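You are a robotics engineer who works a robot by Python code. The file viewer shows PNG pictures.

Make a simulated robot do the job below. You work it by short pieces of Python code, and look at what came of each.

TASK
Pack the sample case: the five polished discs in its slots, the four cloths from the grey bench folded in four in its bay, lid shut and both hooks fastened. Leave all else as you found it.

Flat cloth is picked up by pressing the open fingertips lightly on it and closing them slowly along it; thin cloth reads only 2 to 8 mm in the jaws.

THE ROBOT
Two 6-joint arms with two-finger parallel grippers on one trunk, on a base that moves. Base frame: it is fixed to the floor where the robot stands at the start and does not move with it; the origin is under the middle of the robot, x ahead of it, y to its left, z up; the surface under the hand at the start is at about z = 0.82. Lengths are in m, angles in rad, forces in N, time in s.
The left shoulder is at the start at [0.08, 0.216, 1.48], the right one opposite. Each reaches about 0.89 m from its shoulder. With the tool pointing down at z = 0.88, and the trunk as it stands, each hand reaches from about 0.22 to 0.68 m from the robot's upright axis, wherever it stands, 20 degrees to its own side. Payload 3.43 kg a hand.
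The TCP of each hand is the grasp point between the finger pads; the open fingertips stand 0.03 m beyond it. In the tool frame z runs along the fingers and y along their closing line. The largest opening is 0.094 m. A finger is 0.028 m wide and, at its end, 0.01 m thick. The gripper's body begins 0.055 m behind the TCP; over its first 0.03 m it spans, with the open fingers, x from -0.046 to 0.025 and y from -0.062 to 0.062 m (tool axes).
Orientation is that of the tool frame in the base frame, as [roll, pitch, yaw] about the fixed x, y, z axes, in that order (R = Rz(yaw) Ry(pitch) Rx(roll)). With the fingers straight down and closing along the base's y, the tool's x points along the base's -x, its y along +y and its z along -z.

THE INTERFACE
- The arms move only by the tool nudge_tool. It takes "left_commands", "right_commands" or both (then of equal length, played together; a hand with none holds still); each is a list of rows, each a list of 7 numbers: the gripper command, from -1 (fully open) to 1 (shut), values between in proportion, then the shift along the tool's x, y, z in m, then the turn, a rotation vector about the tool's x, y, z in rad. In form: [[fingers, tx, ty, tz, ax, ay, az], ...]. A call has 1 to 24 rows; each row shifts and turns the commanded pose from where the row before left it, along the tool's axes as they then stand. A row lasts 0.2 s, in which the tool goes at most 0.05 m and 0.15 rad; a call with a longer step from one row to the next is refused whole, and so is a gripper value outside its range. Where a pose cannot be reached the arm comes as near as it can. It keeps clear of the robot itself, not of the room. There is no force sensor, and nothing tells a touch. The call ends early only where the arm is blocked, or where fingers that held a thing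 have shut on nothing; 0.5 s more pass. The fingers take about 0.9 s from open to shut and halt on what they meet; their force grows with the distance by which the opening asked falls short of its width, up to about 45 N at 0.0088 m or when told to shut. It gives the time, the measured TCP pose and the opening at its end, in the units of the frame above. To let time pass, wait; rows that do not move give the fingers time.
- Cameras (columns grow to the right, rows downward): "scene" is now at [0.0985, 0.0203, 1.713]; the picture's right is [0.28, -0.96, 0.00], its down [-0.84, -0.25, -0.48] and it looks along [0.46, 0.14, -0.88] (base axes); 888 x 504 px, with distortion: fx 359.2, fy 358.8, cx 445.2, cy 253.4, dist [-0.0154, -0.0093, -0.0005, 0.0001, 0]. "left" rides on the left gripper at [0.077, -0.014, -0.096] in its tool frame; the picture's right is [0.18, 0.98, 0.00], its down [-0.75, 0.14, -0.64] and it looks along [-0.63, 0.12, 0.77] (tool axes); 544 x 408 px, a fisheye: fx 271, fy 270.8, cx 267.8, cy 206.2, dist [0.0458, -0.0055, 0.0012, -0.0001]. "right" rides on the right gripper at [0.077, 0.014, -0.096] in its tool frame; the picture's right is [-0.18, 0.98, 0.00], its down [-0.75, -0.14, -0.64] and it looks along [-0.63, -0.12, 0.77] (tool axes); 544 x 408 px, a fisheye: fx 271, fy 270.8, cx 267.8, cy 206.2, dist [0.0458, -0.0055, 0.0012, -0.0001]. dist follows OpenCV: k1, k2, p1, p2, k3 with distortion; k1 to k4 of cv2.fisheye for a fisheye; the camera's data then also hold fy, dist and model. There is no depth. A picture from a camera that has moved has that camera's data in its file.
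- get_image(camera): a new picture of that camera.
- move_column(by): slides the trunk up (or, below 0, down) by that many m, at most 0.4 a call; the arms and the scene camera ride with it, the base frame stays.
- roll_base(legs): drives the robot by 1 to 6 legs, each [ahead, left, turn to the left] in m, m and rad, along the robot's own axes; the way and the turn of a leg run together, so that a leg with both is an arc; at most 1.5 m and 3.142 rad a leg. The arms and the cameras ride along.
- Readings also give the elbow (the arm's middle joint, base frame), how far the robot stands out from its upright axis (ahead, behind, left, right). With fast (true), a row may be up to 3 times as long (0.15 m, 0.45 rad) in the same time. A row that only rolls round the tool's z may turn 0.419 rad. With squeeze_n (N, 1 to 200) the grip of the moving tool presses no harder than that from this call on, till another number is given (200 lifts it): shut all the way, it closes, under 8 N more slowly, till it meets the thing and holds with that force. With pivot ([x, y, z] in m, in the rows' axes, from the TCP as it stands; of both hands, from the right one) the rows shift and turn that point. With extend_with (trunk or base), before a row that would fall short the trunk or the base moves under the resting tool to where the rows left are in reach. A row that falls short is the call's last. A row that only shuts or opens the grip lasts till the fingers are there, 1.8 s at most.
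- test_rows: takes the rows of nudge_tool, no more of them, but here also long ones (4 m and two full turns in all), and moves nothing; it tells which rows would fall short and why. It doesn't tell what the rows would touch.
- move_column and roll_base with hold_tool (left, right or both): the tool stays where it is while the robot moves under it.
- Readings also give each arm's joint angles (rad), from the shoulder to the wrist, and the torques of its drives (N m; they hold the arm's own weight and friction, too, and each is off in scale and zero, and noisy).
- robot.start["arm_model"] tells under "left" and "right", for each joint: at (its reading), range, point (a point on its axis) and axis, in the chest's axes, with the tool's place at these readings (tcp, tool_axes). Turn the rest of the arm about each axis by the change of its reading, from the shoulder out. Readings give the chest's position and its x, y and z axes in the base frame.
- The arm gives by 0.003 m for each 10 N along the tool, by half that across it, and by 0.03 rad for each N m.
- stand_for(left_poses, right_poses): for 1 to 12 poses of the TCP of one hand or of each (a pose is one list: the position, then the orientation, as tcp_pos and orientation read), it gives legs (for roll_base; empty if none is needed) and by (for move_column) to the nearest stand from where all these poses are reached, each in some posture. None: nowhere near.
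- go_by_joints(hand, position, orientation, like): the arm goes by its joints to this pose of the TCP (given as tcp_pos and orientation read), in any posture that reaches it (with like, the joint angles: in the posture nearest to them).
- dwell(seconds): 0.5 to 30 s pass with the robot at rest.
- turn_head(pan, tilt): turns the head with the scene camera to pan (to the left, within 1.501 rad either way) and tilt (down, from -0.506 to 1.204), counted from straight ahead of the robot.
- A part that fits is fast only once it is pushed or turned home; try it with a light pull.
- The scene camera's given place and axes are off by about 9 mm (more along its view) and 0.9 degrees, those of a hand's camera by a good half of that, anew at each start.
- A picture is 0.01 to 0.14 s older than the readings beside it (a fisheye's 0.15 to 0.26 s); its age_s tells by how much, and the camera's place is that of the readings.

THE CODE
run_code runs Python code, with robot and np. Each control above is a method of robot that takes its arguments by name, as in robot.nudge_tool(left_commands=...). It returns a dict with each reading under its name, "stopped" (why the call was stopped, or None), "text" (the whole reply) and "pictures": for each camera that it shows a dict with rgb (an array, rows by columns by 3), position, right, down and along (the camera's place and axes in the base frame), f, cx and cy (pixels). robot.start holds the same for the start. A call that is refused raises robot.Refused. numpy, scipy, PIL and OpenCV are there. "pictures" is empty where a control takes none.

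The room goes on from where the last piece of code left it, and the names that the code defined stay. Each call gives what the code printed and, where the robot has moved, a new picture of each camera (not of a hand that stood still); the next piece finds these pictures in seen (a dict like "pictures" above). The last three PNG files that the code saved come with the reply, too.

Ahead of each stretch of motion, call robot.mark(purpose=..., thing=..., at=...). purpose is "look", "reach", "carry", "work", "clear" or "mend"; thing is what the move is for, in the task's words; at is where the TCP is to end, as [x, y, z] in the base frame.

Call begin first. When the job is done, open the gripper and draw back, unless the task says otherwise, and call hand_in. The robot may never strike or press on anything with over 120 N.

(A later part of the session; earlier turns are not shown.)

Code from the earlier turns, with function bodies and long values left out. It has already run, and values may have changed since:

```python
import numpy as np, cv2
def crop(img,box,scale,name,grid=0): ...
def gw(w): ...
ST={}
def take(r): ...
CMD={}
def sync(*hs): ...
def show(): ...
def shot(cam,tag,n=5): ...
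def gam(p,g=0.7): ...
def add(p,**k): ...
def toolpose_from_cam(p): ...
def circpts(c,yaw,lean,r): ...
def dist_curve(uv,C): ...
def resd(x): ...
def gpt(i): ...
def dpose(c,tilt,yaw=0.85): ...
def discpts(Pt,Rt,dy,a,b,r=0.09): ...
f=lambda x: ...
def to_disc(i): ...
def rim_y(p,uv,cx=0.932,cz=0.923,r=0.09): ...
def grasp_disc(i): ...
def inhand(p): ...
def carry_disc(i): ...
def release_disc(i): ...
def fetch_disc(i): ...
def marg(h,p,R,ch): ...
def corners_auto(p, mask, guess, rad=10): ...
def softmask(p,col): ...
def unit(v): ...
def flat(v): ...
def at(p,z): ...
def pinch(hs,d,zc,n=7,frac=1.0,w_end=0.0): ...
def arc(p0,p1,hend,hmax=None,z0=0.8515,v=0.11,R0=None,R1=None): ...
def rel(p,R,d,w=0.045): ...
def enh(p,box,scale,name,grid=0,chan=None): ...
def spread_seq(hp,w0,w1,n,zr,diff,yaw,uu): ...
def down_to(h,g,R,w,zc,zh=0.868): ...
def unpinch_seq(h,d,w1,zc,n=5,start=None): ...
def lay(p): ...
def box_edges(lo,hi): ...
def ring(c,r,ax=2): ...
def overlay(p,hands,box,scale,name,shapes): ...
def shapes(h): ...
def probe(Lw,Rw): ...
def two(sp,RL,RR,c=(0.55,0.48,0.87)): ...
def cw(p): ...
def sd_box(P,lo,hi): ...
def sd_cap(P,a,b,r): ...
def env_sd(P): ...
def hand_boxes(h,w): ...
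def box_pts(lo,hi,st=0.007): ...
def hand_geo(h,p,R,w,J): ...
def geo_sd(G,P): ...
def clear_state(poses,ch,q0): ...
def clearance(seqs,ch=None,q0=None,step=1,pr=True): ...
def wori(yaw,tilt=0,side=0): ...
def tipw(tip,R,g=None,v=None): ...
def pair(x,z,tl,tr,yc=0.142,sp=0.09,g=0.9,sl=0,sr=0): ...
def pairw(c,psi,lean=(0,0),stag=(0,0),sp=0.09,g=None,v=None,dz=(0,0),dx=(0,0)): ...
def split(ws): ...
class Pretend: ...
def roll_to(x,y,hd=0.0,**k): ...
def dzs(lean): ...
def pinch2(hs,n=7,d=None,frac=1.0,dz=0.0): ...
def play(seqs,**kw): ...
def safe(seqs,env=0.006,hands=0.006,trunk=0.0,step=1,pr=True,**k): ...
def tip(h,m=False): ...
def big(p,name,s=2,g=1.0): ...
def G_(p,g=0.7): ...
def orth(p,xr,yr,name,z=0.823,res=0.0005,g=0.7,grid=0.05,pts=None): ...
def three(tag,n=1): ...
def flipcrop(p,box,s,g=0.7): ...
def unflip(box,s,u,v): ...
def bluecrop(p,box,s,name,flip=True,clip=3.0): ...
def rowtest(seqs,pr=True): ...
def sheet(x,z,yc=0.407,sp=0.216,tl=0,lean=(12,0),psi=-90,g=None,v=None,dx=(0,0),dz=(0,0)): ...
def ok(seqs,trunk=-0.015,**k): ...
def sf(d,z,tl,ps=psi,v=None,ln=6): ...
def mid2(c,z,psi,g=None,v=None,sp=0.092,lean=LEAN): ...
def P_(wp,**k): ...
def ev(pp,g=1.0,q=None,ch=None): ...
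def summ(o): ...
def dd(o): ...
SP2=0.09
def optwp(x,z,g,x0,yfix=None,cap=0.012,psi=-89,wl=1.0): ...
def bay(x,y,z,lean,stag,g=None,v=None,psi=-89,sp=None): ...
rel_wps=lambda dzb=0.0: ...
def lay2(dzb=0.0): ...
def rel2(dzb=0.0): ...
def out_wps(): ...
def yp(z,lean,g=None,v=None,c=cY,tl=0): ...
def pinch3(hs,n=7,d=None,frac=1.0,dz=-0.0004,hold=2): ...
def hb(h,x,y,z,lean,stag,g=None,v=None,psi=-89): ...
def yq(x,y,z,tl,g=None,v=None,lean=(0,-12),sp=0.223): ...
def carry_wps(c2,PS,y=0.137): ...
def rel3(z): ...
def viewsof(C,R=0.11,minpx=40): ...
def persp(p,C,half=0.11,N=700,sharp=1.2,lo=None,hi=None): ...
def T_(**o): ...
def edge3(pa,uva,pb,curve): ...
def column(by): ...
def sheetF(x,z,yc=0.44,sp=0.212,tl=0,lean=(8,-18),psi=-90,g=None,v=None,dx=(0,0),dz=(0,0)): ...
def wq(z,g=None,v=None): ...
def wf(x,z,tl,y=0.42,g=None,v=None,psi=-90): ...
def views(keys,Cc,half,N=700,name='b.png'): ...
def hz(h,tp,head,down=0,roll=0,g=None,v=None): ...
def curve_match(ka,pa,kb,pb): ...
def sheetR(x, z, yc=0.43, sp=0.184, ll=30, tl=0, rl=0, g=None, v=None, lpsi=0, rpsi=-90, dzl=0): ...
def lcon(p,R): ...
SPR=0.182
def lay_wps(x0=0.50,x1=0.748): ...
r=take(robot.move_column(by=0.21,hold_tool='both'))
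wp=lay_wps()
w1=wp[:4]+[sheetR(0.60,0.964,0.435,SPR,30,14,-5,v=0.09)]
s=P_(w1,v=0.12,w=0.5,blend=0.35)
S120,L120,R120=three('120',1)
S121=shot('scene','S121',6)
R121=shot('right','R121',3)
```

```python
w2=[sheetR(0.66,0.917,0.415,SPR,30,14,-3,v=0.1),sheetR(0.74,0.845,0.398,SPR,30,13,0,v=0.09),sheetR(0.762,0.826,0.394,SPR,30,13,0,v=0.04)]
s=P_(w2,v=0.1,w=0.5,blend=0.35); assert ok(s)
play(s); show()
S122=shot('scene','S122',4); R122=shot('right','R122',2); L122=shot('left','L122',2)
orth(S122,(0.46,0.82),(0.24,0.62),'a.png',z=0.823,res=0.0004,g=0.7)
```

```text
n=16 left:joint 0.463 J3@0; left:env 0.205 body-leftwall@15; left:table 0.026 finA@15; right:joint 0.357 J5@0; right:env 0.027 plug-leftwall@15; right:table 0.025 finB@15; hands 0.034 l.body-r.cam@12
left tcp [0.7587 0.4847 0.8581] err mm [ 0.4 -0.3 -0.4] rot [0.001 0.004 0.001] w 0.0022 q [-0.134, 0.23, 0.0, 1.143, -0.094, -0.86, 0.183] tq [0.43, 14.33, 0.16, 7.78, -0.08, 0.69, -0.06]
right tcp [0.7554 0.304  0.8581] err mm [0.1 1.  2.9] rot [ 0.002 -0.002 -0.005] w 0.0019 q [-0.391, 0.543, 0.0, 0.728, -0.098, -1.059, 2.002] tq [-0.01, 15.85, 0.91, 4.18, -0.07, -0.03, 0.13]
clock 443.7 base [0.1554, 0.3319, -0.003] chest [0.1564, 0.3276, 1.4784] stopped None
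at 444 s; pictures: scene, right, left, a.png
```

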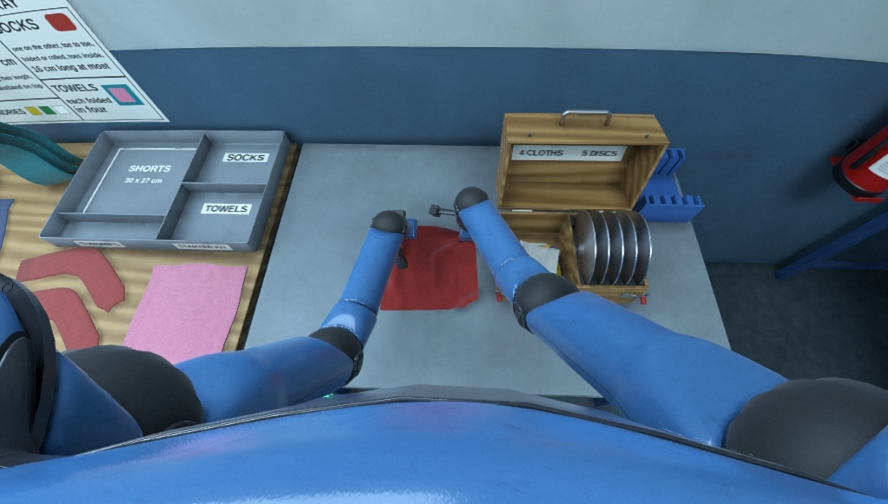

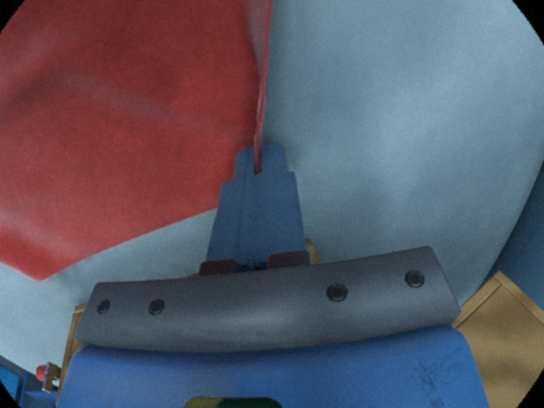

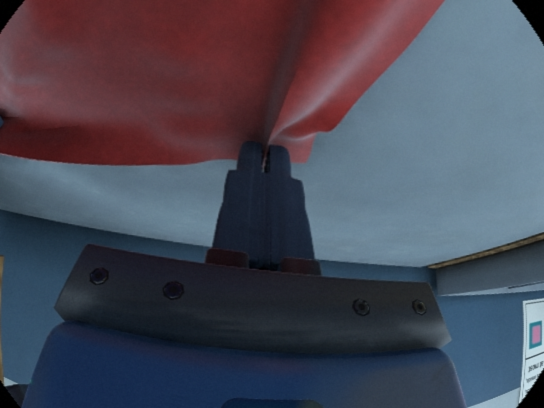

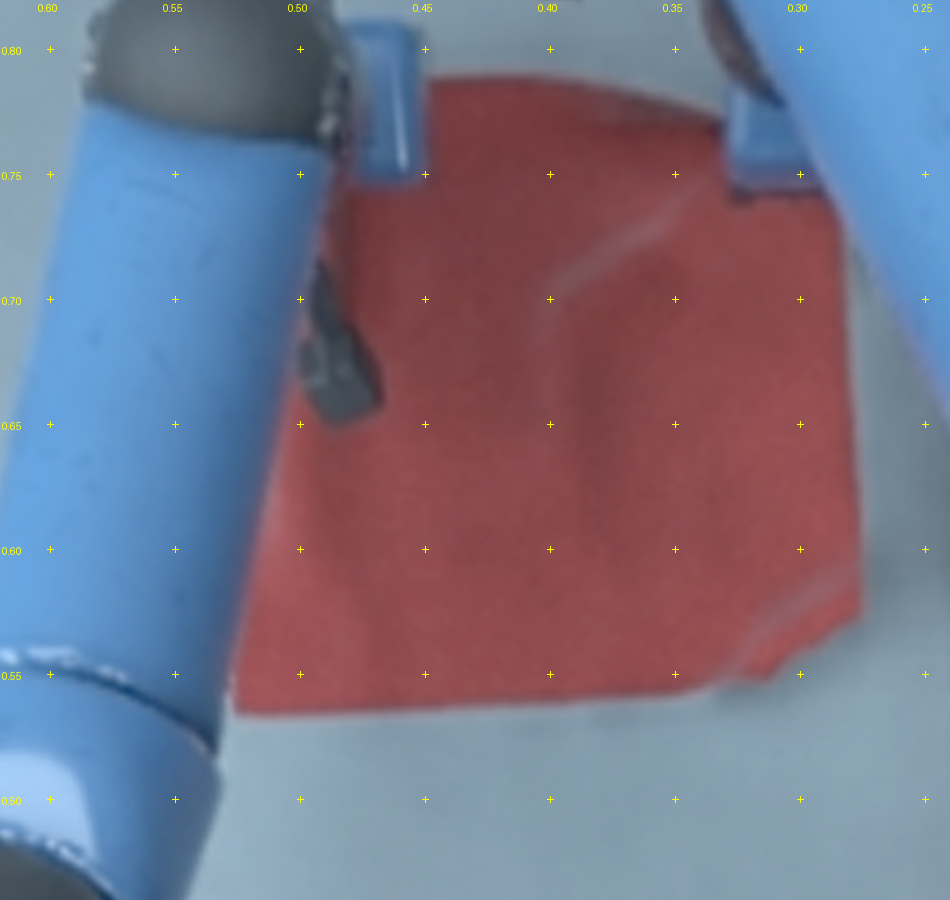

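```python
pL,RL=CMD['left']; pR,RR=CMD['right']
sl=unpinch_seq('left',np.array([0,-1.,0]),0.04,pL[2]-0.0045,n=5)
sr=[(pR+[0.0005*i,0,0.0005*i],RR,gw(min(0.016,0.006+0.005*i))) for i in range(1,7)]
s={'left':sl,'right':sr}
assert ok(s,env=0.004)
robot.mark(purpose='clear',thing='red cloth',at=[0.66,0.41,0.91])
play(s); show()
tl_=tip('left'); tr_=tip('right')
hov=sheet(0.66,0.885,yc=0.404,sp=0.212,tl=0,lean=(12,0),g=gw(0.046))
wp=[[hb('left',tl_[0],tl_[1]+0.004,0.85,28,0,psi=-4,v=0.06),hb('right',tr_[0]+0.014,tr_[1],0.836,0,18,psi=-90,v=0.04)],
    [hb('left',0.745,0.51,0.885,22,3,psi=-30),hb('right',0.765,0.303,0.88,0,18,psi=-90,g=gw(0.03))],hov]
s=P_(wp,v=0.14,w=0.7,blend=0.35); assert ok(s)
robot.mark(purpose='reach',thing='red cloth',at=[0.66,0.51,0.85])
play(s); show()
S123=shot('scene','S123',5); R123=shot('right','R123',2); L123=shot('left','L123',2)
orth(S123,(0.48,0.84),(0.22,0.60),'a.png',z=0.823,res=0.0004,g=0.7)
a=orth(L123,(0.48,0.84),(0.22,0.60),'b.png',z=0.823,res=0.0005,g=0.7); b=orth(R123,(0.48,0.84),(0.22,0.60),'c.png',z=0.823,res=0.0005,g=0.7)
```

```text
n=6 left:joint 1.090 J3@0; left:env 0.209 body-leftwall@0; left:table 0.022 finA@0; right:joint 0.669 J3@5; right:env 0.027 plug-leftwall@5; right:table 0.025 finB@1; hands 0.038 r.cam-l.body@0
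left tcp [0.7595 0.5032 0.8547] err mm [1.2 0.2 0.7] rot [0.001 0.004 0.002] w 0.0402 q [-0.091, 0.229, 0.0, 1.136, -0.066, -0.848, 0.127] tq [0.43, 13.72, 0.14, 6.93, -0.09, 0.61, -0.07]
right tcp [0.7578 0.3029 0.8594] err mm [-0.5 -0.1  1.2] rot [ 0.002 -0.002 -0.005] w 0.0159 q [-0.387, 0.546, 0.0, 0.728, -0.098, -1.063, 1.997] tq [-0.29, 17.86, 0.85, 5.1, -0.07, 0.14, 0.09]
clock 445.2 base [0.1554, 0.3319, -0.003] chest [0.1572, 0.3274, 1.4784] stopped None
n=15 left:joint 0.359 J5@14; left:env 0.224 body-leftwall@0; left:table 0.025 finB@0; right:joint 0.396 J5@14; right:env 0.027 plug-leftwall@0; right:table 0.028 finB@0; hands 0.053 r.cam-l.body@0
left tcp [0.6616 0.5165 0.915 ] err mm [1.6 0.3 0.7] rot [-0.004  0.005 -0.001] w 0.0464 q [0.045, 0.19, 0.0, 1.452, 0.213, -1.655, -1.595] tq [-0.1, 12.99, 0.14, 7.36, 0.23, 0.07, -0.01]
right tcp [0.6599 0.2986 0.9163] err mm [-0.1  0.6  1.3] rot [ 0.002 -0.002  0.002] w 0.0449 q [-0.421, 0.302, 0.0, 1.314, 0.002, -1.614, 1.984] tq [-0.48, 13.46, 0.76, 5.75, 0.05, -0.08, 0.14]
clock 448.7 base [0.1554, 0.3319, -0.003] chest [0.1575, 0.3276, 1.4784] stopped None
at 449 s; pictures: scene, right, left, a.png, b.png, c.png
```

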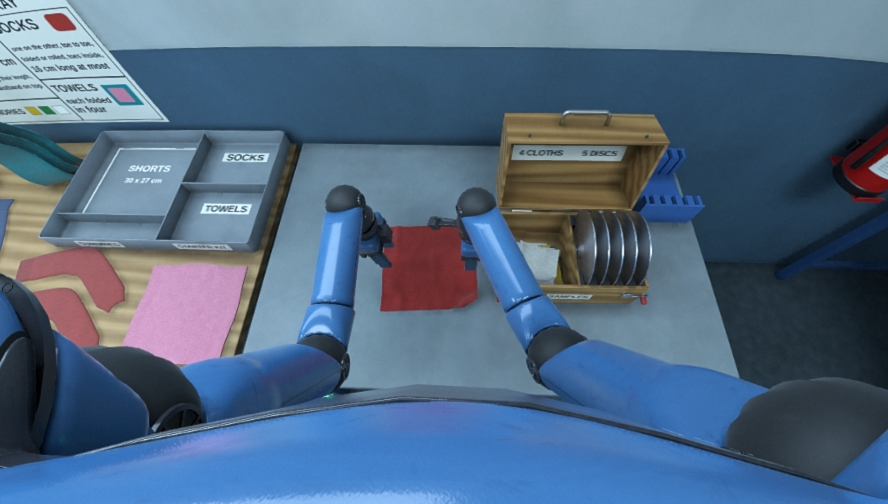

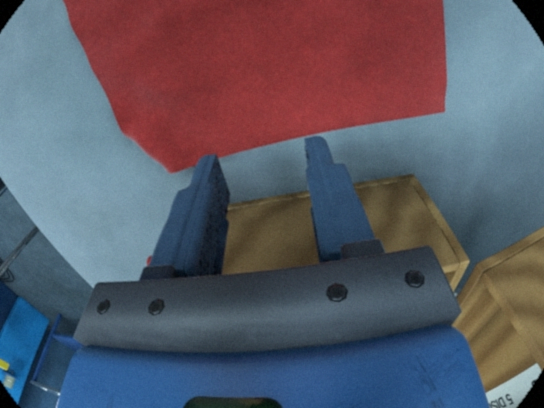

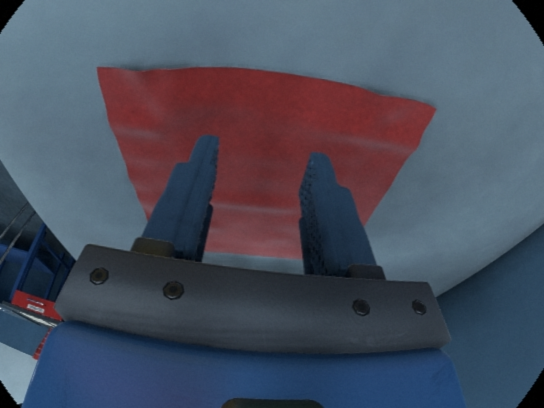

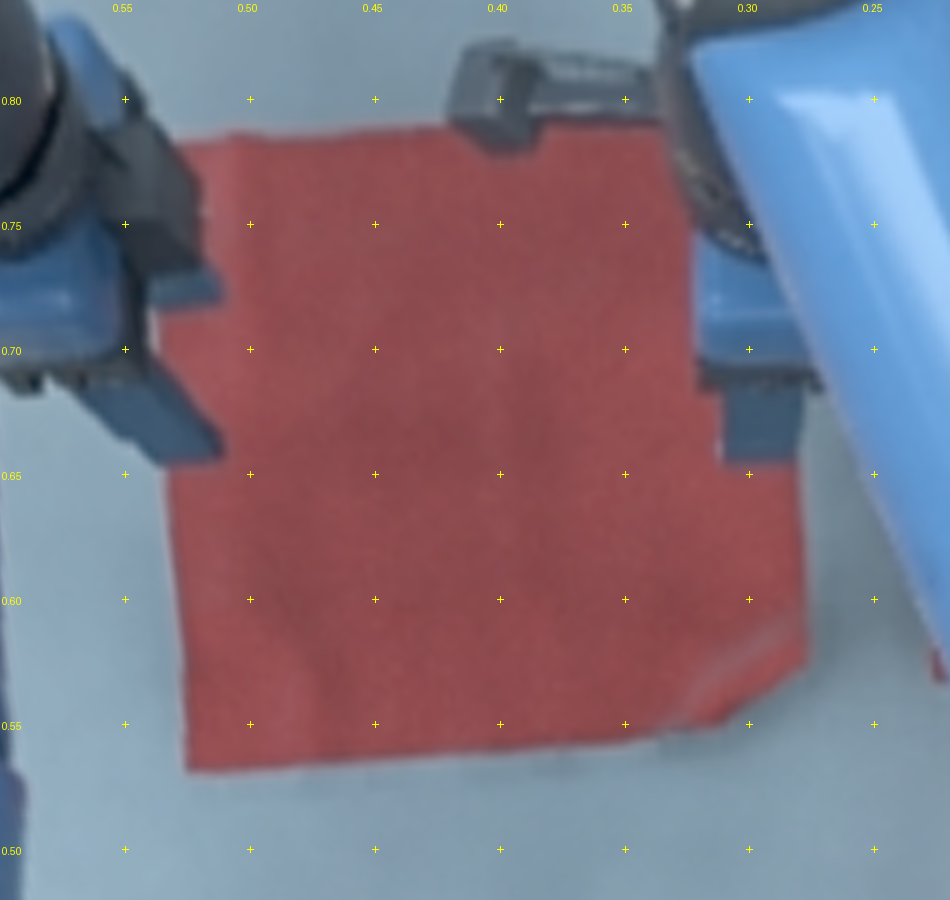

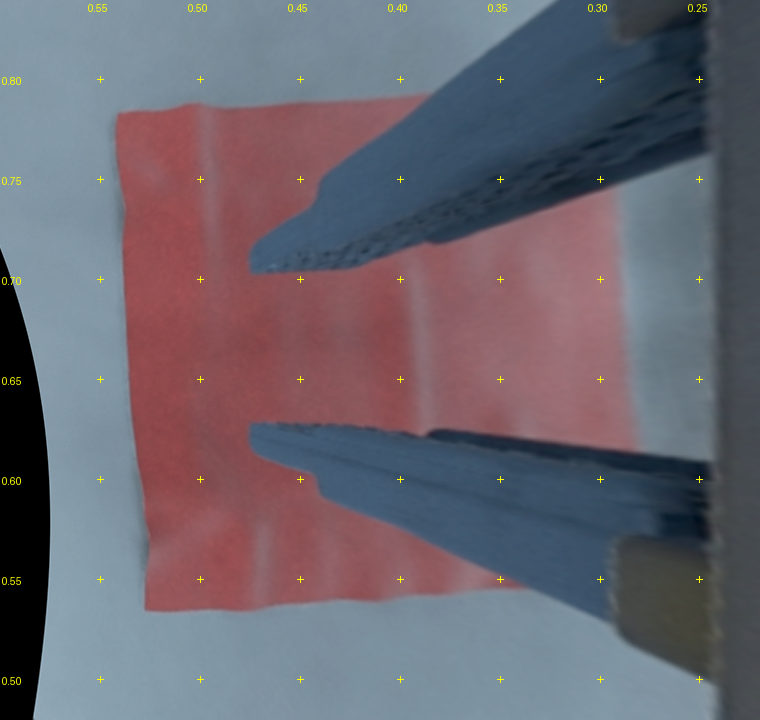

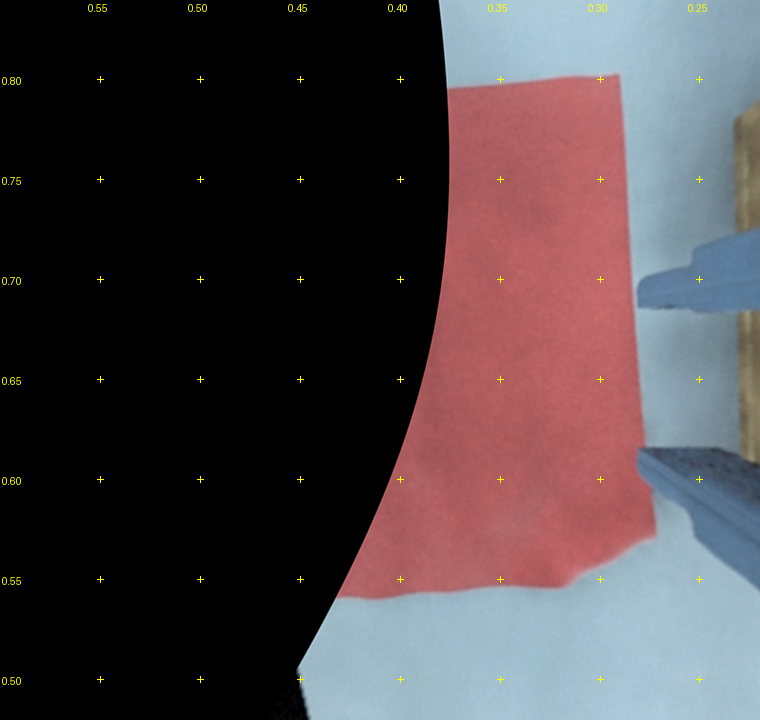

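```python
PS=-86; c1=np.array([0.6675,0.408]); SP1=0.217; LN=(12,0)
def cre(x,y,z,tl=0,g=None,v=None,psi=PS,sp=SP1,lean=LN): return pairw((x,y,z),psi,lean=lean,stag=(tl,tl),sp=sp,g=g,v=v,dz=dzs(lean))
s=P_([cre(*c1,0.838,g=gw(0.046),v=0.09),cre(*c1,0.8200,g=gw(0.046),v=0.035)],v=0.1,blend=0.25); assert ok(s)
play(s); show()
pinch3(['left','right'],7,hold=1); show()
assert ST['left_width']>0.0012 and ST['right_width']>0.0012
wp=[cre(*c1,0.85,v=0.06),cre(c1[0],c1[1]+0.006,0.955,tl=10,v=0.11)]
s=P_(wp,v=0.1,blend=0.3); assert ok(s)
robot.mark(purpose='work',thing='red cloth',at=[0.49,0.42,0.86])
play(s); show()
S124=shot('scene','S124',2); R124=shot('right','R124',1); L124=shot('left','L124',1)
crop(G_(S124,0.7),(340,200,520,330),6,'c.png')
```

```text
n=7 left:joint 0.378 J5@0; left:env 0.235 cam-tray@6; left:table 0.023 finA@6; right:joint 0.418 J5@0; right:env 0.025 plug-leftwall@6; right:table 0.024 finA@6; hands 0.091 r.cam-l.plug@0
left tcp [0.6603 0.523  0.854 ] err mm [0.8 0.5 2. ] rot [-0.004 -0.001  0.   ] w 0.0464 q [0.061, 0.204, 0.0, 1.239, 0.216, -1.443, -1.585] tq [0.04, 11.43, 0.11, 6.3, 0.07, 0.08, -0.02]
right tcp [0.6746 0.3002 0.8518] err mm [-0.5  0.4  1.8] rot [-0.     0.002 -0.004] w 0.0449 q [-0.41, 0.4, 0.0, 0.962, 0.002, -1.363, 1.909] tq [-0.09, 14.33, 0.45, 5.41, 0.0, -0.32, 0.14]
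clock 450.6 base [0.1554, 0.3319, -0.003] chest [0.1566, 0.3273, 1.4786] stopped None
left tcp [0.6614 0.5229 0.8545] err mm [1.9 0.4 2.8] rot [-0.004  0.001  0.001] w 0.0025 q [0.061, 0.209, 0.0, 1.234, 0.215, -1.445, -1.581] tq [0.36, 10.23, 0.15, 5.06, -0.07, -0.13, -0.06]
right tcp [0.674  0.3002 0.8517] err mm [-1.1  0.4  2. ] rot [ 0.005 -0.003 -0.004] w 0.0022 q [-0.41, 0.394, 0.0, 0.969, 0.003, -1.36, 1.908] tq [0.08, 14.86, 0.42, 4.71, -0.14, -0.03, 0.11]
clock 454.0 base [0.1554, 0.3319, -0.003] chest [0.1563, 0.3273, 1.4785] stopped None
n=9 left:joint 0.299 J5@8; left:env 0.235 cam-tray@0; left:table 0.027 finA@0; right:joint 0.328 J5@8; right:env 0.025 plug-leftwall@0; right:table 0.028 finA@0; hands 0.094 r.cam-l.plug@3
left tcp [0.6558 0.5285 0.9864] err mm [ 1.4  0.4 -0.2] rot [-0.003  0.006  0.004] w 0.0025 q [0.073, 0.086, 0.0, 1.799, 0.215, -1.712, -1.534] tq [-0.06, 10.8, 0.12, 7.83, 0.19, 0.24, -0.03]
right tcp [0.6692 0.3056 0.9854] err mm [-0.7  0.2  0.9] rot [ 0.002  0.002 -0.002] w 0.0022 q [-0.454, 0.251, 0.0, 1.597, -0.063, -1.684, 1.939] tq [-0.65, 14.02, 0.9, 6.07, -0.11, 0.02, 0.18]
clock 456.2 base [0.1554, 0.3319, -0.003] chest [0.1573, 0.3276, 1.4784] stopped None
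at 458 s; pictures: scene, right, left, c.png
```

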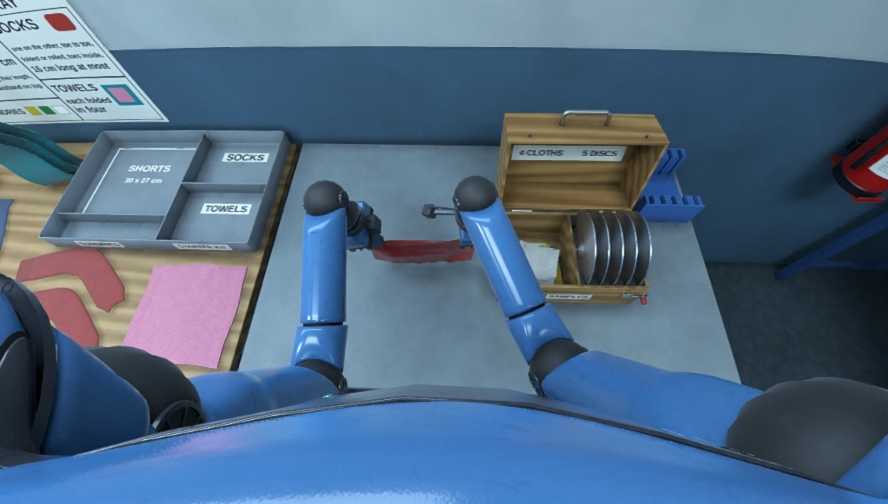

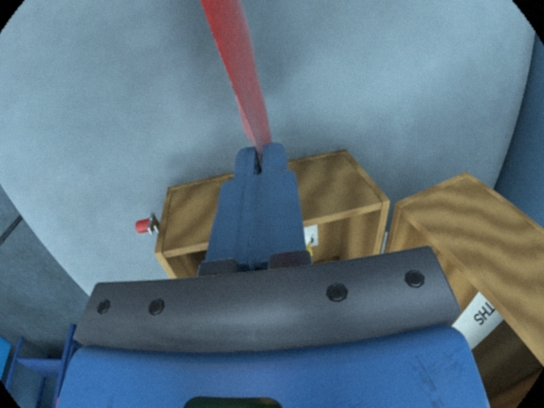

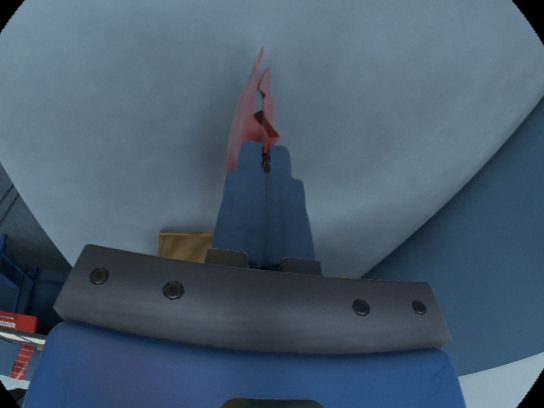

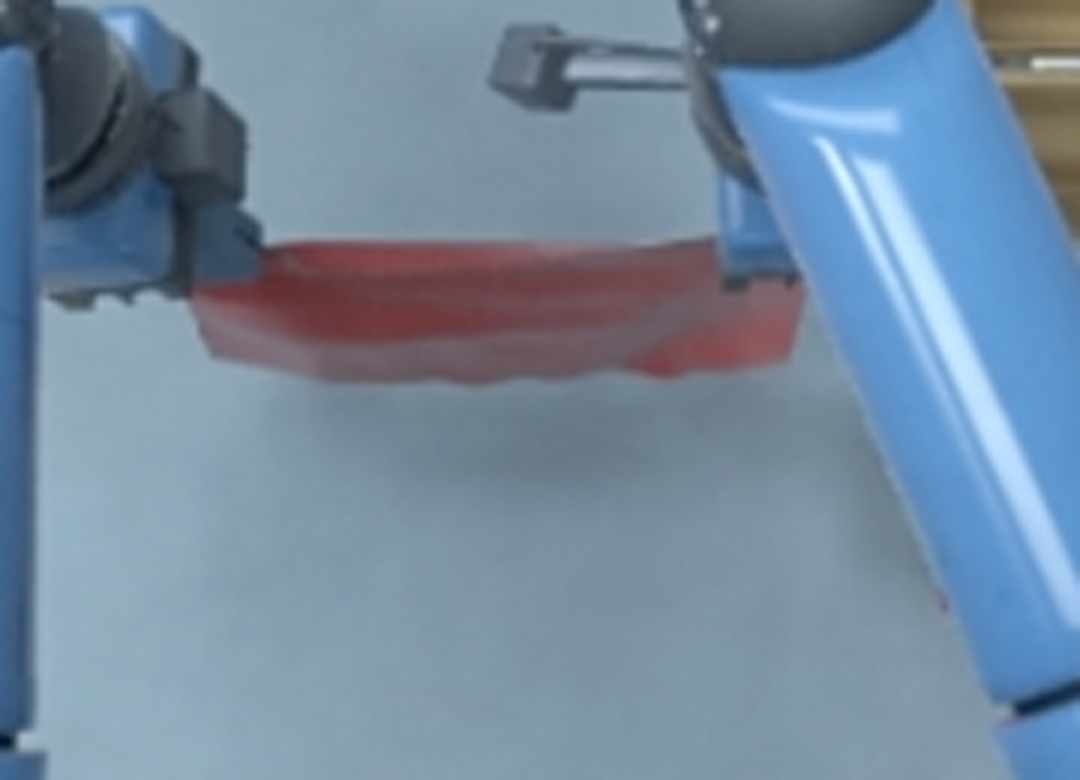

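```python
S125=shot('scene','S125',6); R125=shot('right','R125',3); L125=shot('left','L125',3)
views(['S125','L125','R125'],[0.6675,0.42,0.88],0.16,600)
crop(G_(L125,0.7),(200,30,330,180),6,'c.png')
orth(S125,(0.60,0.80),(0.24,0.60),'a.png',z=0.84,res=0.0004,g=0.7)
```

```text
at 458 s; pictures: b.png, c.png, a.png
```

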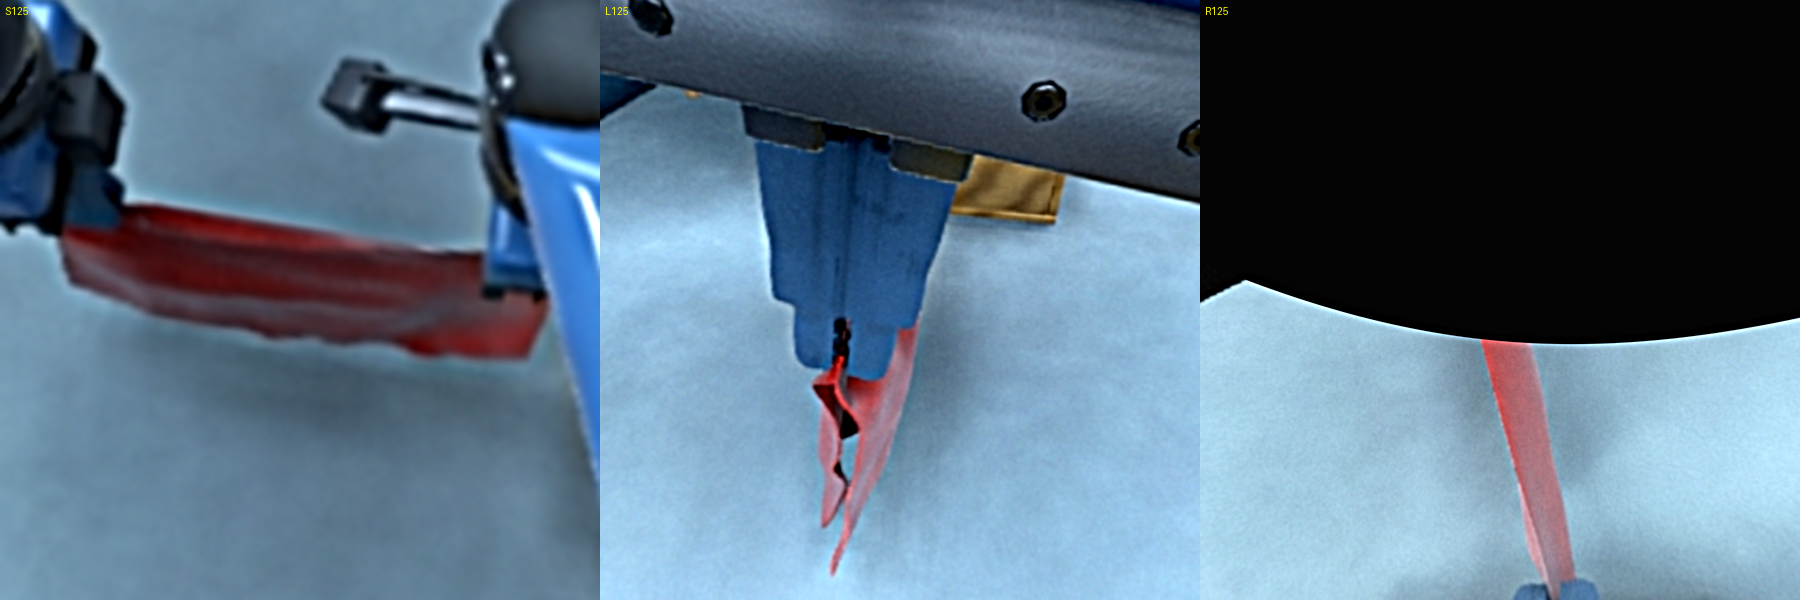

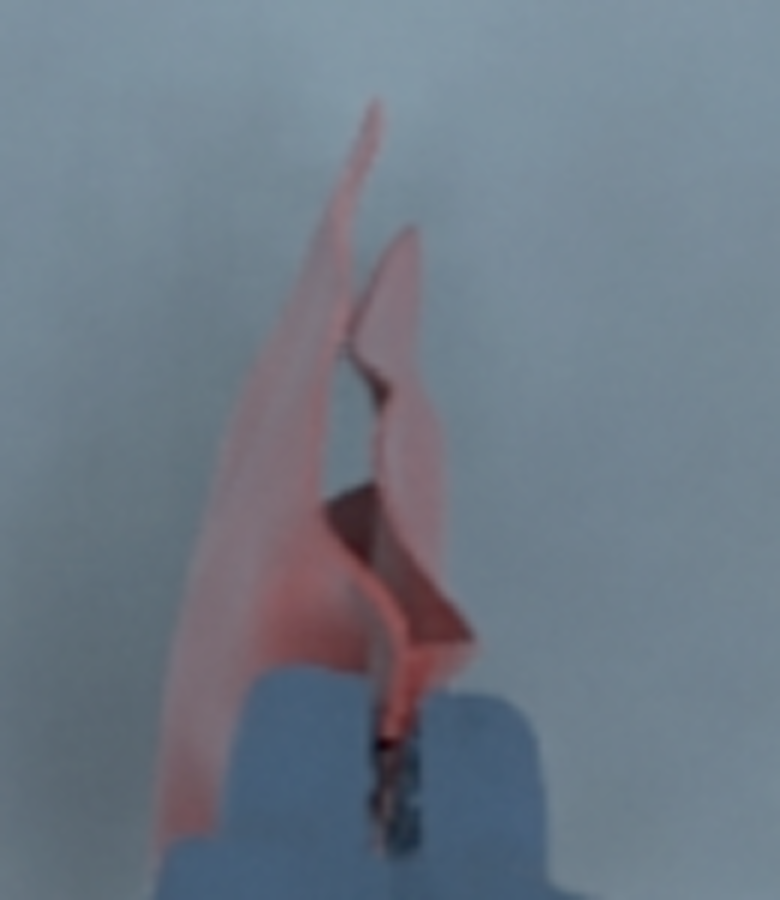

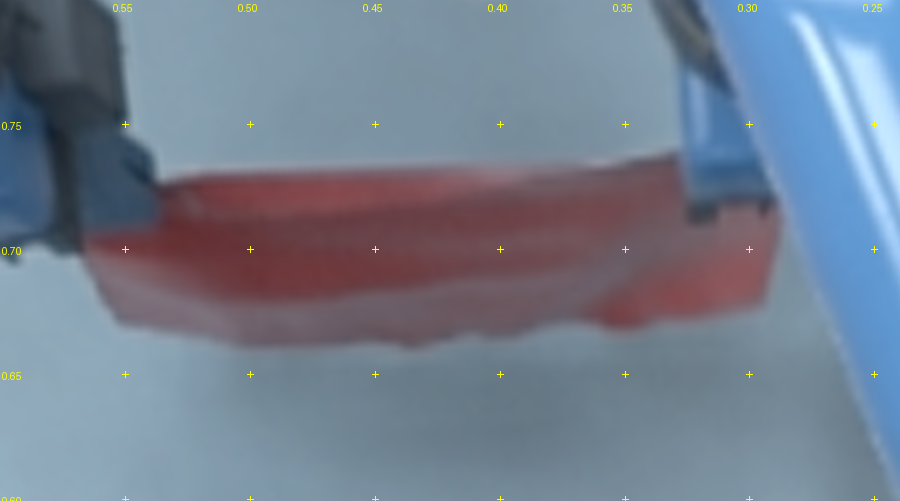

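```python
wp=[cre(0.662,0.416,0.926,tl=12,v=0.06,psi=-87),cre(0.59,0.42,0.912,tl=14,v=0.09,psi=-89),cre(0.52,0.42,0.848,tl=19,v=0.09,psi=-90),cre(0.49,0.42,0.831,tl=22,v=0.05,psi=-90)]
s=P_(wp,v=0.1,w=0.5,blend=0.25); assert ok(s)
play(s); show()
S126=shot('scene','S126',4); R126=shot('right','R126',1); L126=shot('left','L126',1)
orth(S126,(0.42,0.70),(0.24,0.60),'a.png',z=0.826,res=0.0004,g=0.7)
```

```text
n=18 left:joint 0.315 J5@0; left:env 0.263 cam-tray@3; left:table 0.026 finB@17; left:trunk 0.053 fore@17; right:joint 0.343 J5@0; right:env 0.054 plug-hookL@12; right:table 0.026 finB@17; hands 0.094 r.cam-l.plug@5
left tcp [0.4801 0.5347 0.8613] err mm [ 1.1 -0.   0.4] rot [-0.001  0.002  0.   ] w 0.0025 q [0.209, -0.482, 0.0, 1.874, 0.319, -1.082, -1.922] tq [0.09, 0.76, 0.1, 7.74, 0.19, 0.39, -0.05]
right tcp [0.4777 0.3124 0.8595] err mm [-1.1  0.9  0.7] rot [0.002 0.    0.002] w 0.0022 q [-0.887, -0.248, 0.0, 1.719, -0.311, -1.234, 2.52] tq [0.11, 4.76, 0.95, 5.61, -0.27, 0.12, 0.07]
clock 461.6 base [0.1554, 0.3319, -0.003] chest [0.1571, 0.3275, 1.4784] stopped None
at 462 s; pictures: scene, right, left, a.png
```

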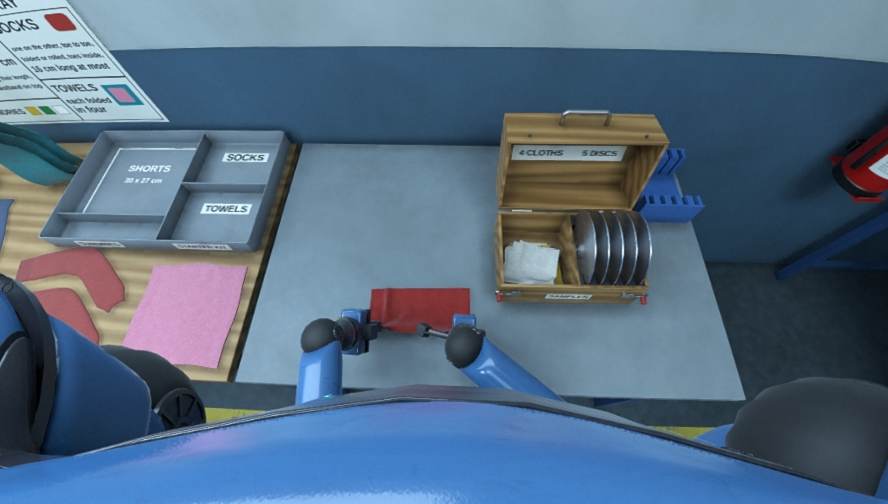

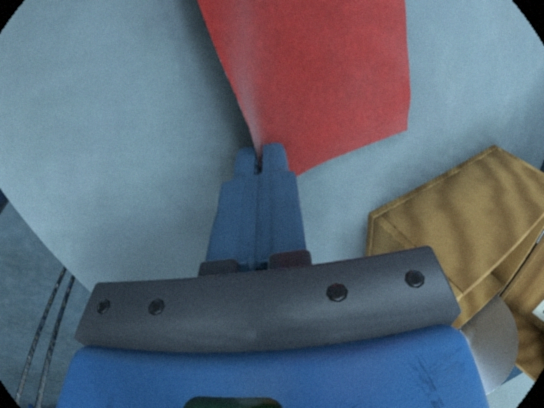

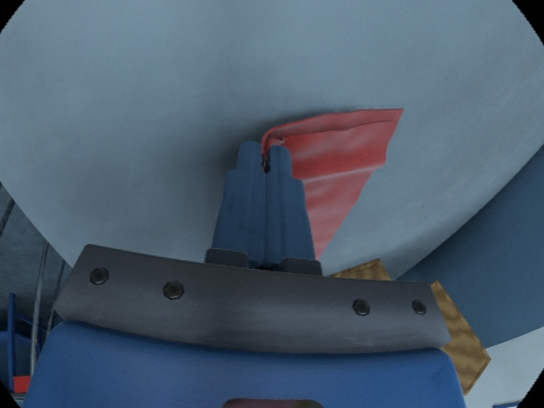

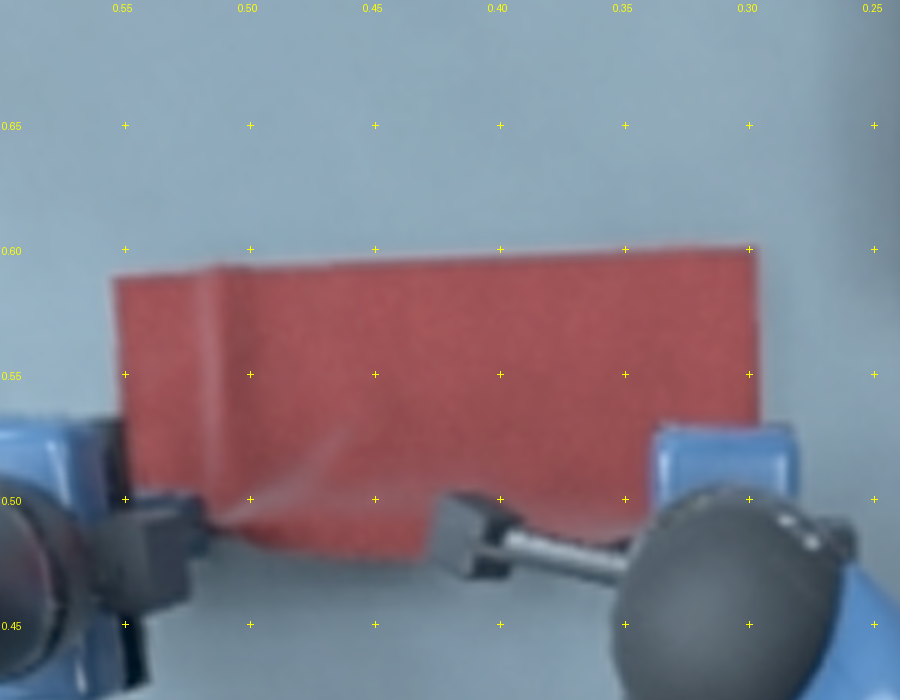

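```python
wp=[cre(0.489,0.42,0.8315,tl=22,psi=-90,g=gw(0.016),v=0.004),cre(0.46,0.42,0.833,tl=22,psi=-90,g=gw(0.016),v=0.05)]
s=P_(wp,v=0.1,w=0.5,blend=0.15); assert ok(s)
c2=np.array([0.535,0.423]); PS2=2.5
def go2(c2,PS2):
    return [cre(0.455,0.42,0.875,tl=16,psi=-90,g=gw(0.03),v=0.1),
     [hb('left',0.475,0.50,0.895,14,8,psi=-62,g=gw(0.05)),hb('right',0.53,0.335,0.895,0,8,psi=-60,g=gw(0.05))],
     [hb('left',0.485,0.455,0.893,20,3,psi=-28,g=gw(0.07)),hb('right',0.585,0.385,0.893,-2,2,psi=-26,g=gw(0.07))],
     mid2(c2,0.875,PS2,g=gw(0.08),sp=SP2)]
s_all=P_(wp+go2(c2,PS2),v=0.13,w=0.7,blend=0.3); assert ok(s_all)
robot.mark(purpose='clear',thing='red cloth',at=[0.45,0.42,0.90])
play(s); 
s=P_(go2(c2,PS2),v=0.13,w=0.7,blend=0.35); assert ok(s)
robot.mark(purpose='reach',thing='red cloth',at=[0.535,0.423,0.85])
play(s); show()
S127=shot('scene','S127',4); R127=shot('right','R127',2); L127=shot('left','L127',2)
orth(S127,(0.42,0.66),(0.26,0.60),'a.png',z=0.826,res=0.0004,g=0.7)
orth(L127,(0.42,0.66),(0.26,0.60),'b.png',z=0.825,res=0.0004,g=0.7); orth(R127,(0.42,0.66),(0.26,0.60),'c.png',z=0.825,res=0.0004,g=0.7);
```

```text
n=6 left:joint 0.590 J1@5; left:env 0.274 plug-hookL@0; left:table 0.024 finB@2; left:trunk 0.037 fore@5; right:joint 0.388 J6@5; right:env 0.065 body-hookL@0; right:table 0.025 finB@2; hands 0.094 l.plug-r.cam@0
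n=21 left:joint 0.457 J3@11; left:env 0.135 finB-hookL@20; left:table 0.024 finB@2; left:trunk 0.038 fore@5; right:joint 0.360 J5@15; right:env 0.065 body-hookL@0; right:table 0.025 finB@2; right:trunk 0.057 fore@20; hands 0.007 l.plug-r.cam@18
n=17 left:joint 0.458 J3@7; left:env 0.135 finB-hookL@16; left:trunk 0.038 fore@0; right:joint 0.361 J5@11; right:env 0.075 finB-hookL@8; right:trunk 0.057 fore@16; hands 0.007 l.plug-r.cam@14
left tcp [0.4766 0.4206 0.9084] err mm [1.5 0.2 0.9] rot [-0.003  0.005  0.002] w 0.0793 q [-0.738, -0.464, 0.0, 1.99, -0.387, -1.171, 0.878] tq [0.56, 0.53, 0.14, 8.07, -0.32, 0.52, -0.1]
right tcp [0.5808 0.4255 0.9067] err mm [-0.2  0.5  1.3] rot [ 0.002 -0.005 -0.003] w 0.0793 q [-0.735, 0.333, 0.0, 1.241, 0.021, -1.595, 0.691] tq [0.2, 13.96, 0.57, 5.83, 0.08, -0.23, 0.15]
clock 467.3 base [0.1554, 0.3319, -0.003] chest [0.157, 0.3274, 1.4784] stopped None
at 467 s; pictures: scene, right, left, a.png, b.png, c.png
```

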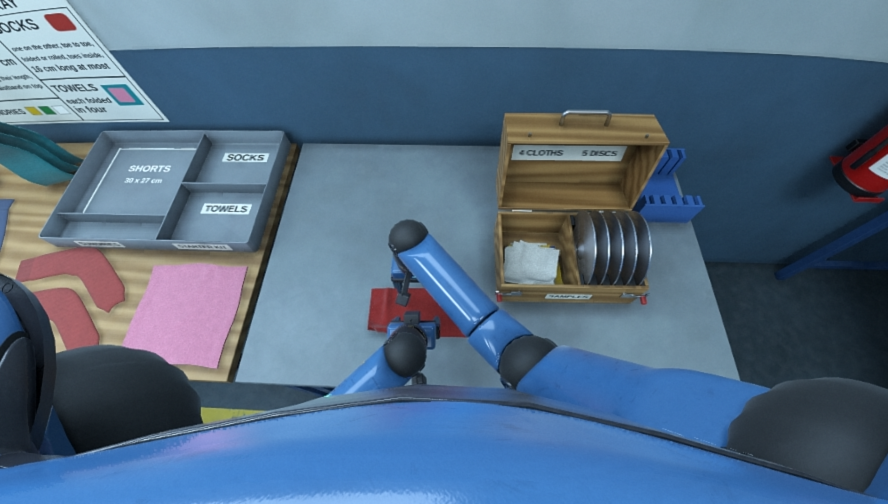

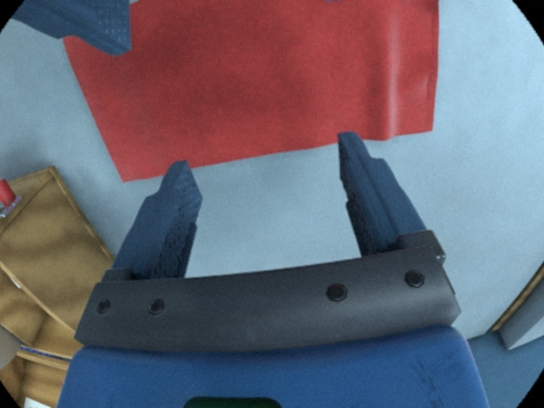

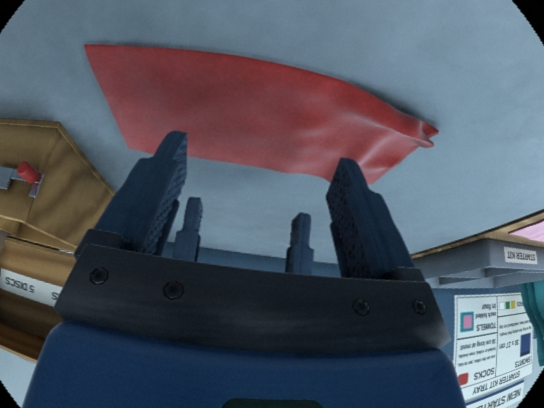

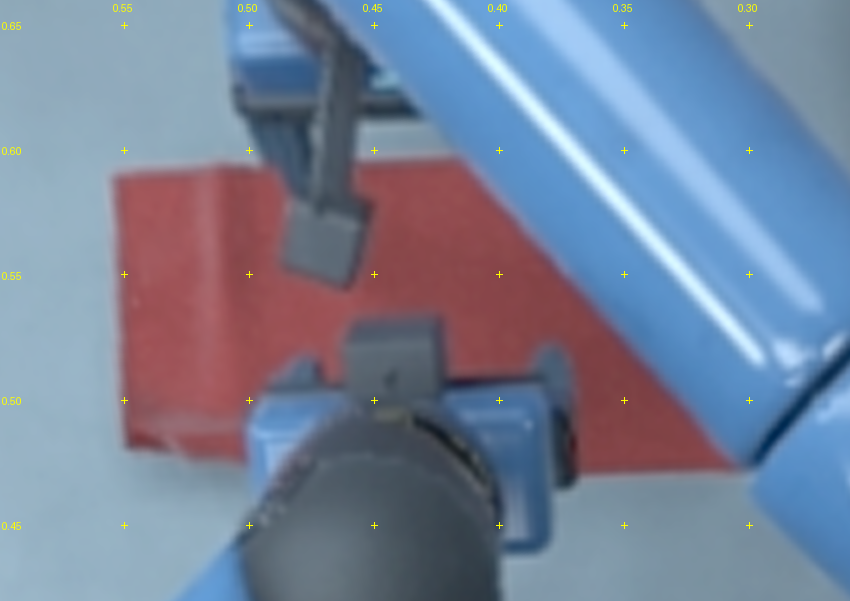

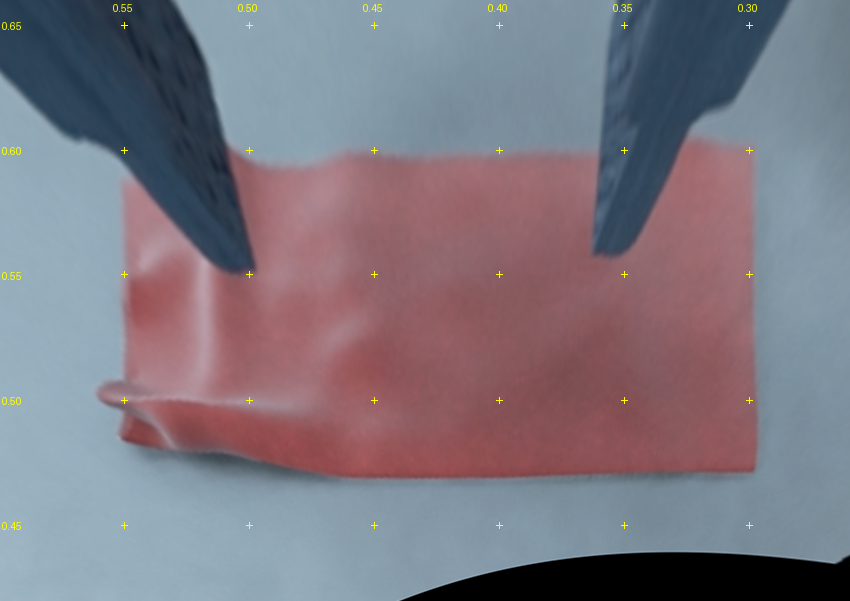

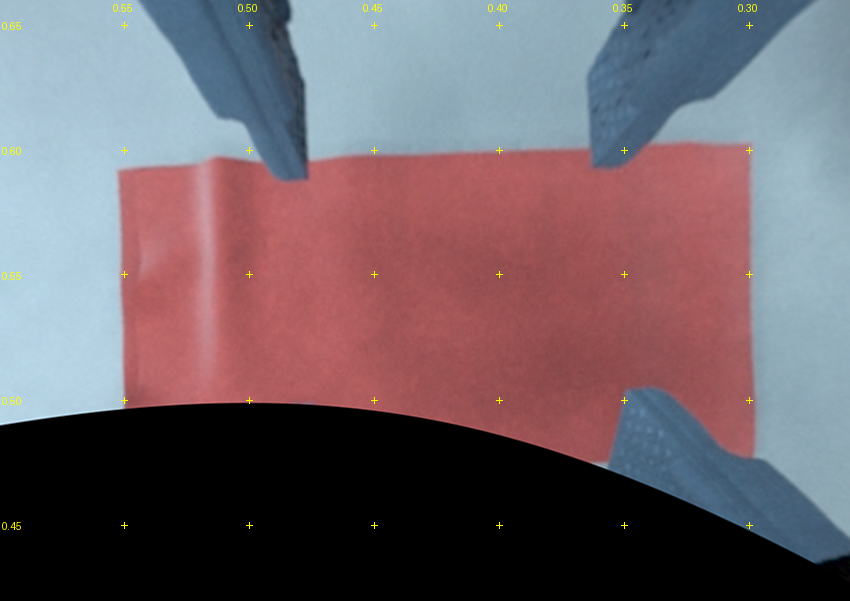

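```python
c2=np.array([0.5355,0.4245]); PS2=1.5
s=P_([mid2(c2,0.84,PS2,g=gw(0.08),sp=SP2,v=0.08),mid2(c2,0.8203,PS2,g=gw(0.08),sp=SP2,v=0.035)],v=0.1,blend=0.25); assert ok(s)
play(s); show()
pinch3(['left','right'],8,hold=1); show()
S128=shot('scene','S128',2); R128=shot('right','R128',1); L128=shot('left','L128',1)
s=P_(carry_wps(c2,PS2,y=0.131),v=0.13,w=0.55,blend=0.4); print(ok(s))
```

```text
n=7 left:joint 0.597 J3@0; left:env 0.136 finB-hookL@0; left:table 0.021 finA@6; right:joint 0.431 J5@0; right:env 0.128 finB-hookL@0; right:table 0.024 finA@6; right:trunk 0.057 fore@0; hands 0.008 r.cam-l.plug@1
left tcp [0.4771 0.4228 0.8549] err mm [ 1.6 -0.1  2.1] rot [-0.003  0.006  0.004] w 0.0793 q [-0.721, -0.435, 0.0, 1.799, -0.41, -1.011, 0.916] tq [-0.14, 0.74, 0.14, 6.14, -0.13, 0.27, 0.0]
right tcp [0.5812 0.4271 0.8531] err mm [-0.3  1.4  2.4] rot [ 0.002 -0.005  0.003] w 0.0793 q [-0.737, 0.377, 0.0, 1.0, 0.021, -1.4, 0.698] tq [-0.99, 13.5, 0.97, 4.84, 0.17, -0.38, 0.16]
clock 469.0 base [0.1554, 0.3319, -0.003] chest [0.1566, 0.3273, 1.4786] stopped None
left tcp [0.4771 0.4229 0.855 ] err mm [ 1.6 -0.   2.5] rot [-0.005  0.001 -0.002] w 0.0042 q [-0.719, -0.438, 0.0, 1.799, -0.408, -1.002, 0.908] tq [0.31, 0.22, 0.31, 6.28, -0.09, 0.02, -0.08]
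right tcp [0.5811 0.4266 0.8537] err mm [-0.4  0.9  3.3] rot [ 0.002 -0.002  0.   ] w 0.0065 q [-0.735, 0.377, 0.0, 1.002, 0.023, -1.405, 0.7] tq [0.33, 14.28, 0.85, 5.15, 0.04, 0.03, 0.15]
clock 472.9 base [0.1554, 0.3319, -0.003] chest [0.1566, 0.3273, 1.4784] stopped None
n=34 left:joint 0.395 J3@13; left:env 0.045 body-lid@33; left:table 0.023 finA@0; left:trunk 0.048 fore@11; right:joint 0.202 J5@13; right:env 0.032 finB-discs@33; right:table 0.027 finA@0; right:trunk 0.057 fore@3; hands 0.008 r.cam-l.plug@1
True
at 475 s; pictures: scene, right, left
```

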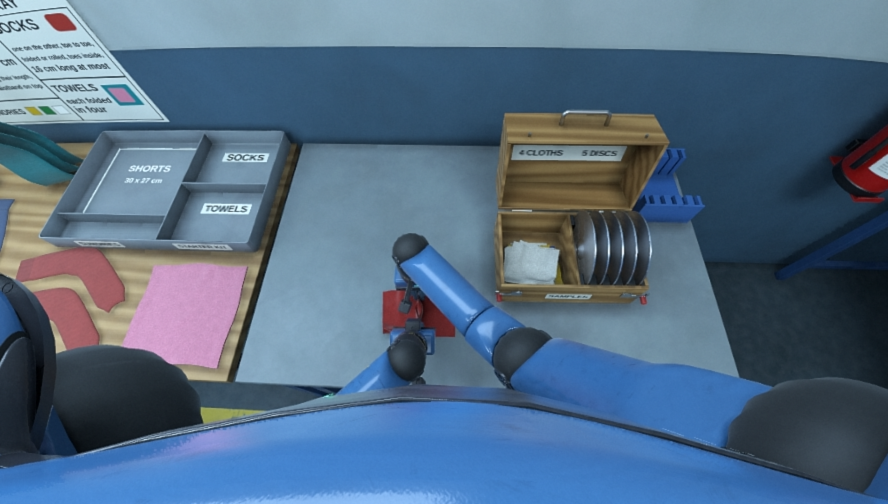

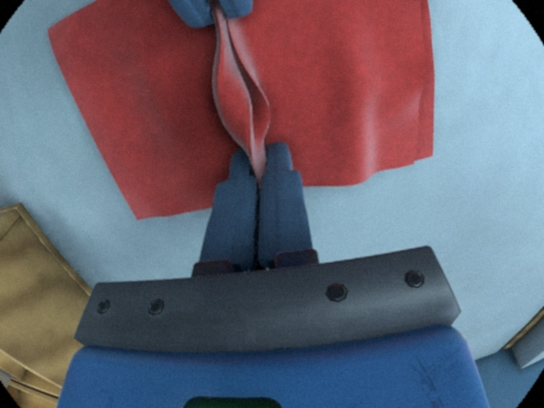

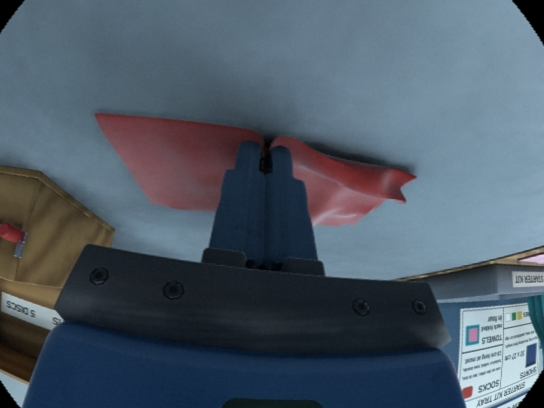

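```python
wp=carry_wps(c2,PS2,y=0.131); wp[-1]=bay(0.745,0.131,0.995,(30,-2),(24,18),v=0.08)
s=P_(wp,v=0.13,w=0.55,blend=0.4); assert ok(s)
robot.mark(purpose='carry',thing='red cloth',at=[0.64,0.13,0.90])
play(s); show()
S129=shot('scene','S129',3); R129=shot('right','R129',1); L129=shot('left','L129',1)
crop(G_(S129,0.7),(460,170,640,310),6,'c.png')
```

```text
n=33 left:joint 0.395 J3@12; left:env 0.046 body-lid@32; left:table 0.023 finA@0; left:trunk 0.048 fore@11; right:joint 0.201 J5@13; right:env 0.032 tipB-discs@32; right:table 0.027 finA@0; right:trunk 0.057 fore@3; hands 0.008 r.cam-l.plug@2
left tcp [0.7353 0.1907 1.0193] err mm [ 1.9 -0.1  0.6] rot [-0.008 -0.002  0.003] w 0.004 q [-0.529, 0.389, 0.0, 1.372, 0.271, -1.148, -1.164] tq [0.84, 16.28, 0.07, 8.12, -0.06, 0.53, -0.08]
right tcp [0.7358 0.0851 1.024 ] err mm [-0.7  0.3  0.5] rot [-0.002 -0.    -0.   ] w 0.0065 q [0.073, 0.258, 0.0, 1.686, 0.061, -1.634, 1.484] tq [0.47, 13.57, 1.01, 6.26, -0.16, 0.28, 0.1]
clock 482.6 base [0.1554, 0.3319, -0.003] chest [0.1573, 0.3274, 1.4784] stopped None
at 487 s; pictures: scene, right, left, c.png
```

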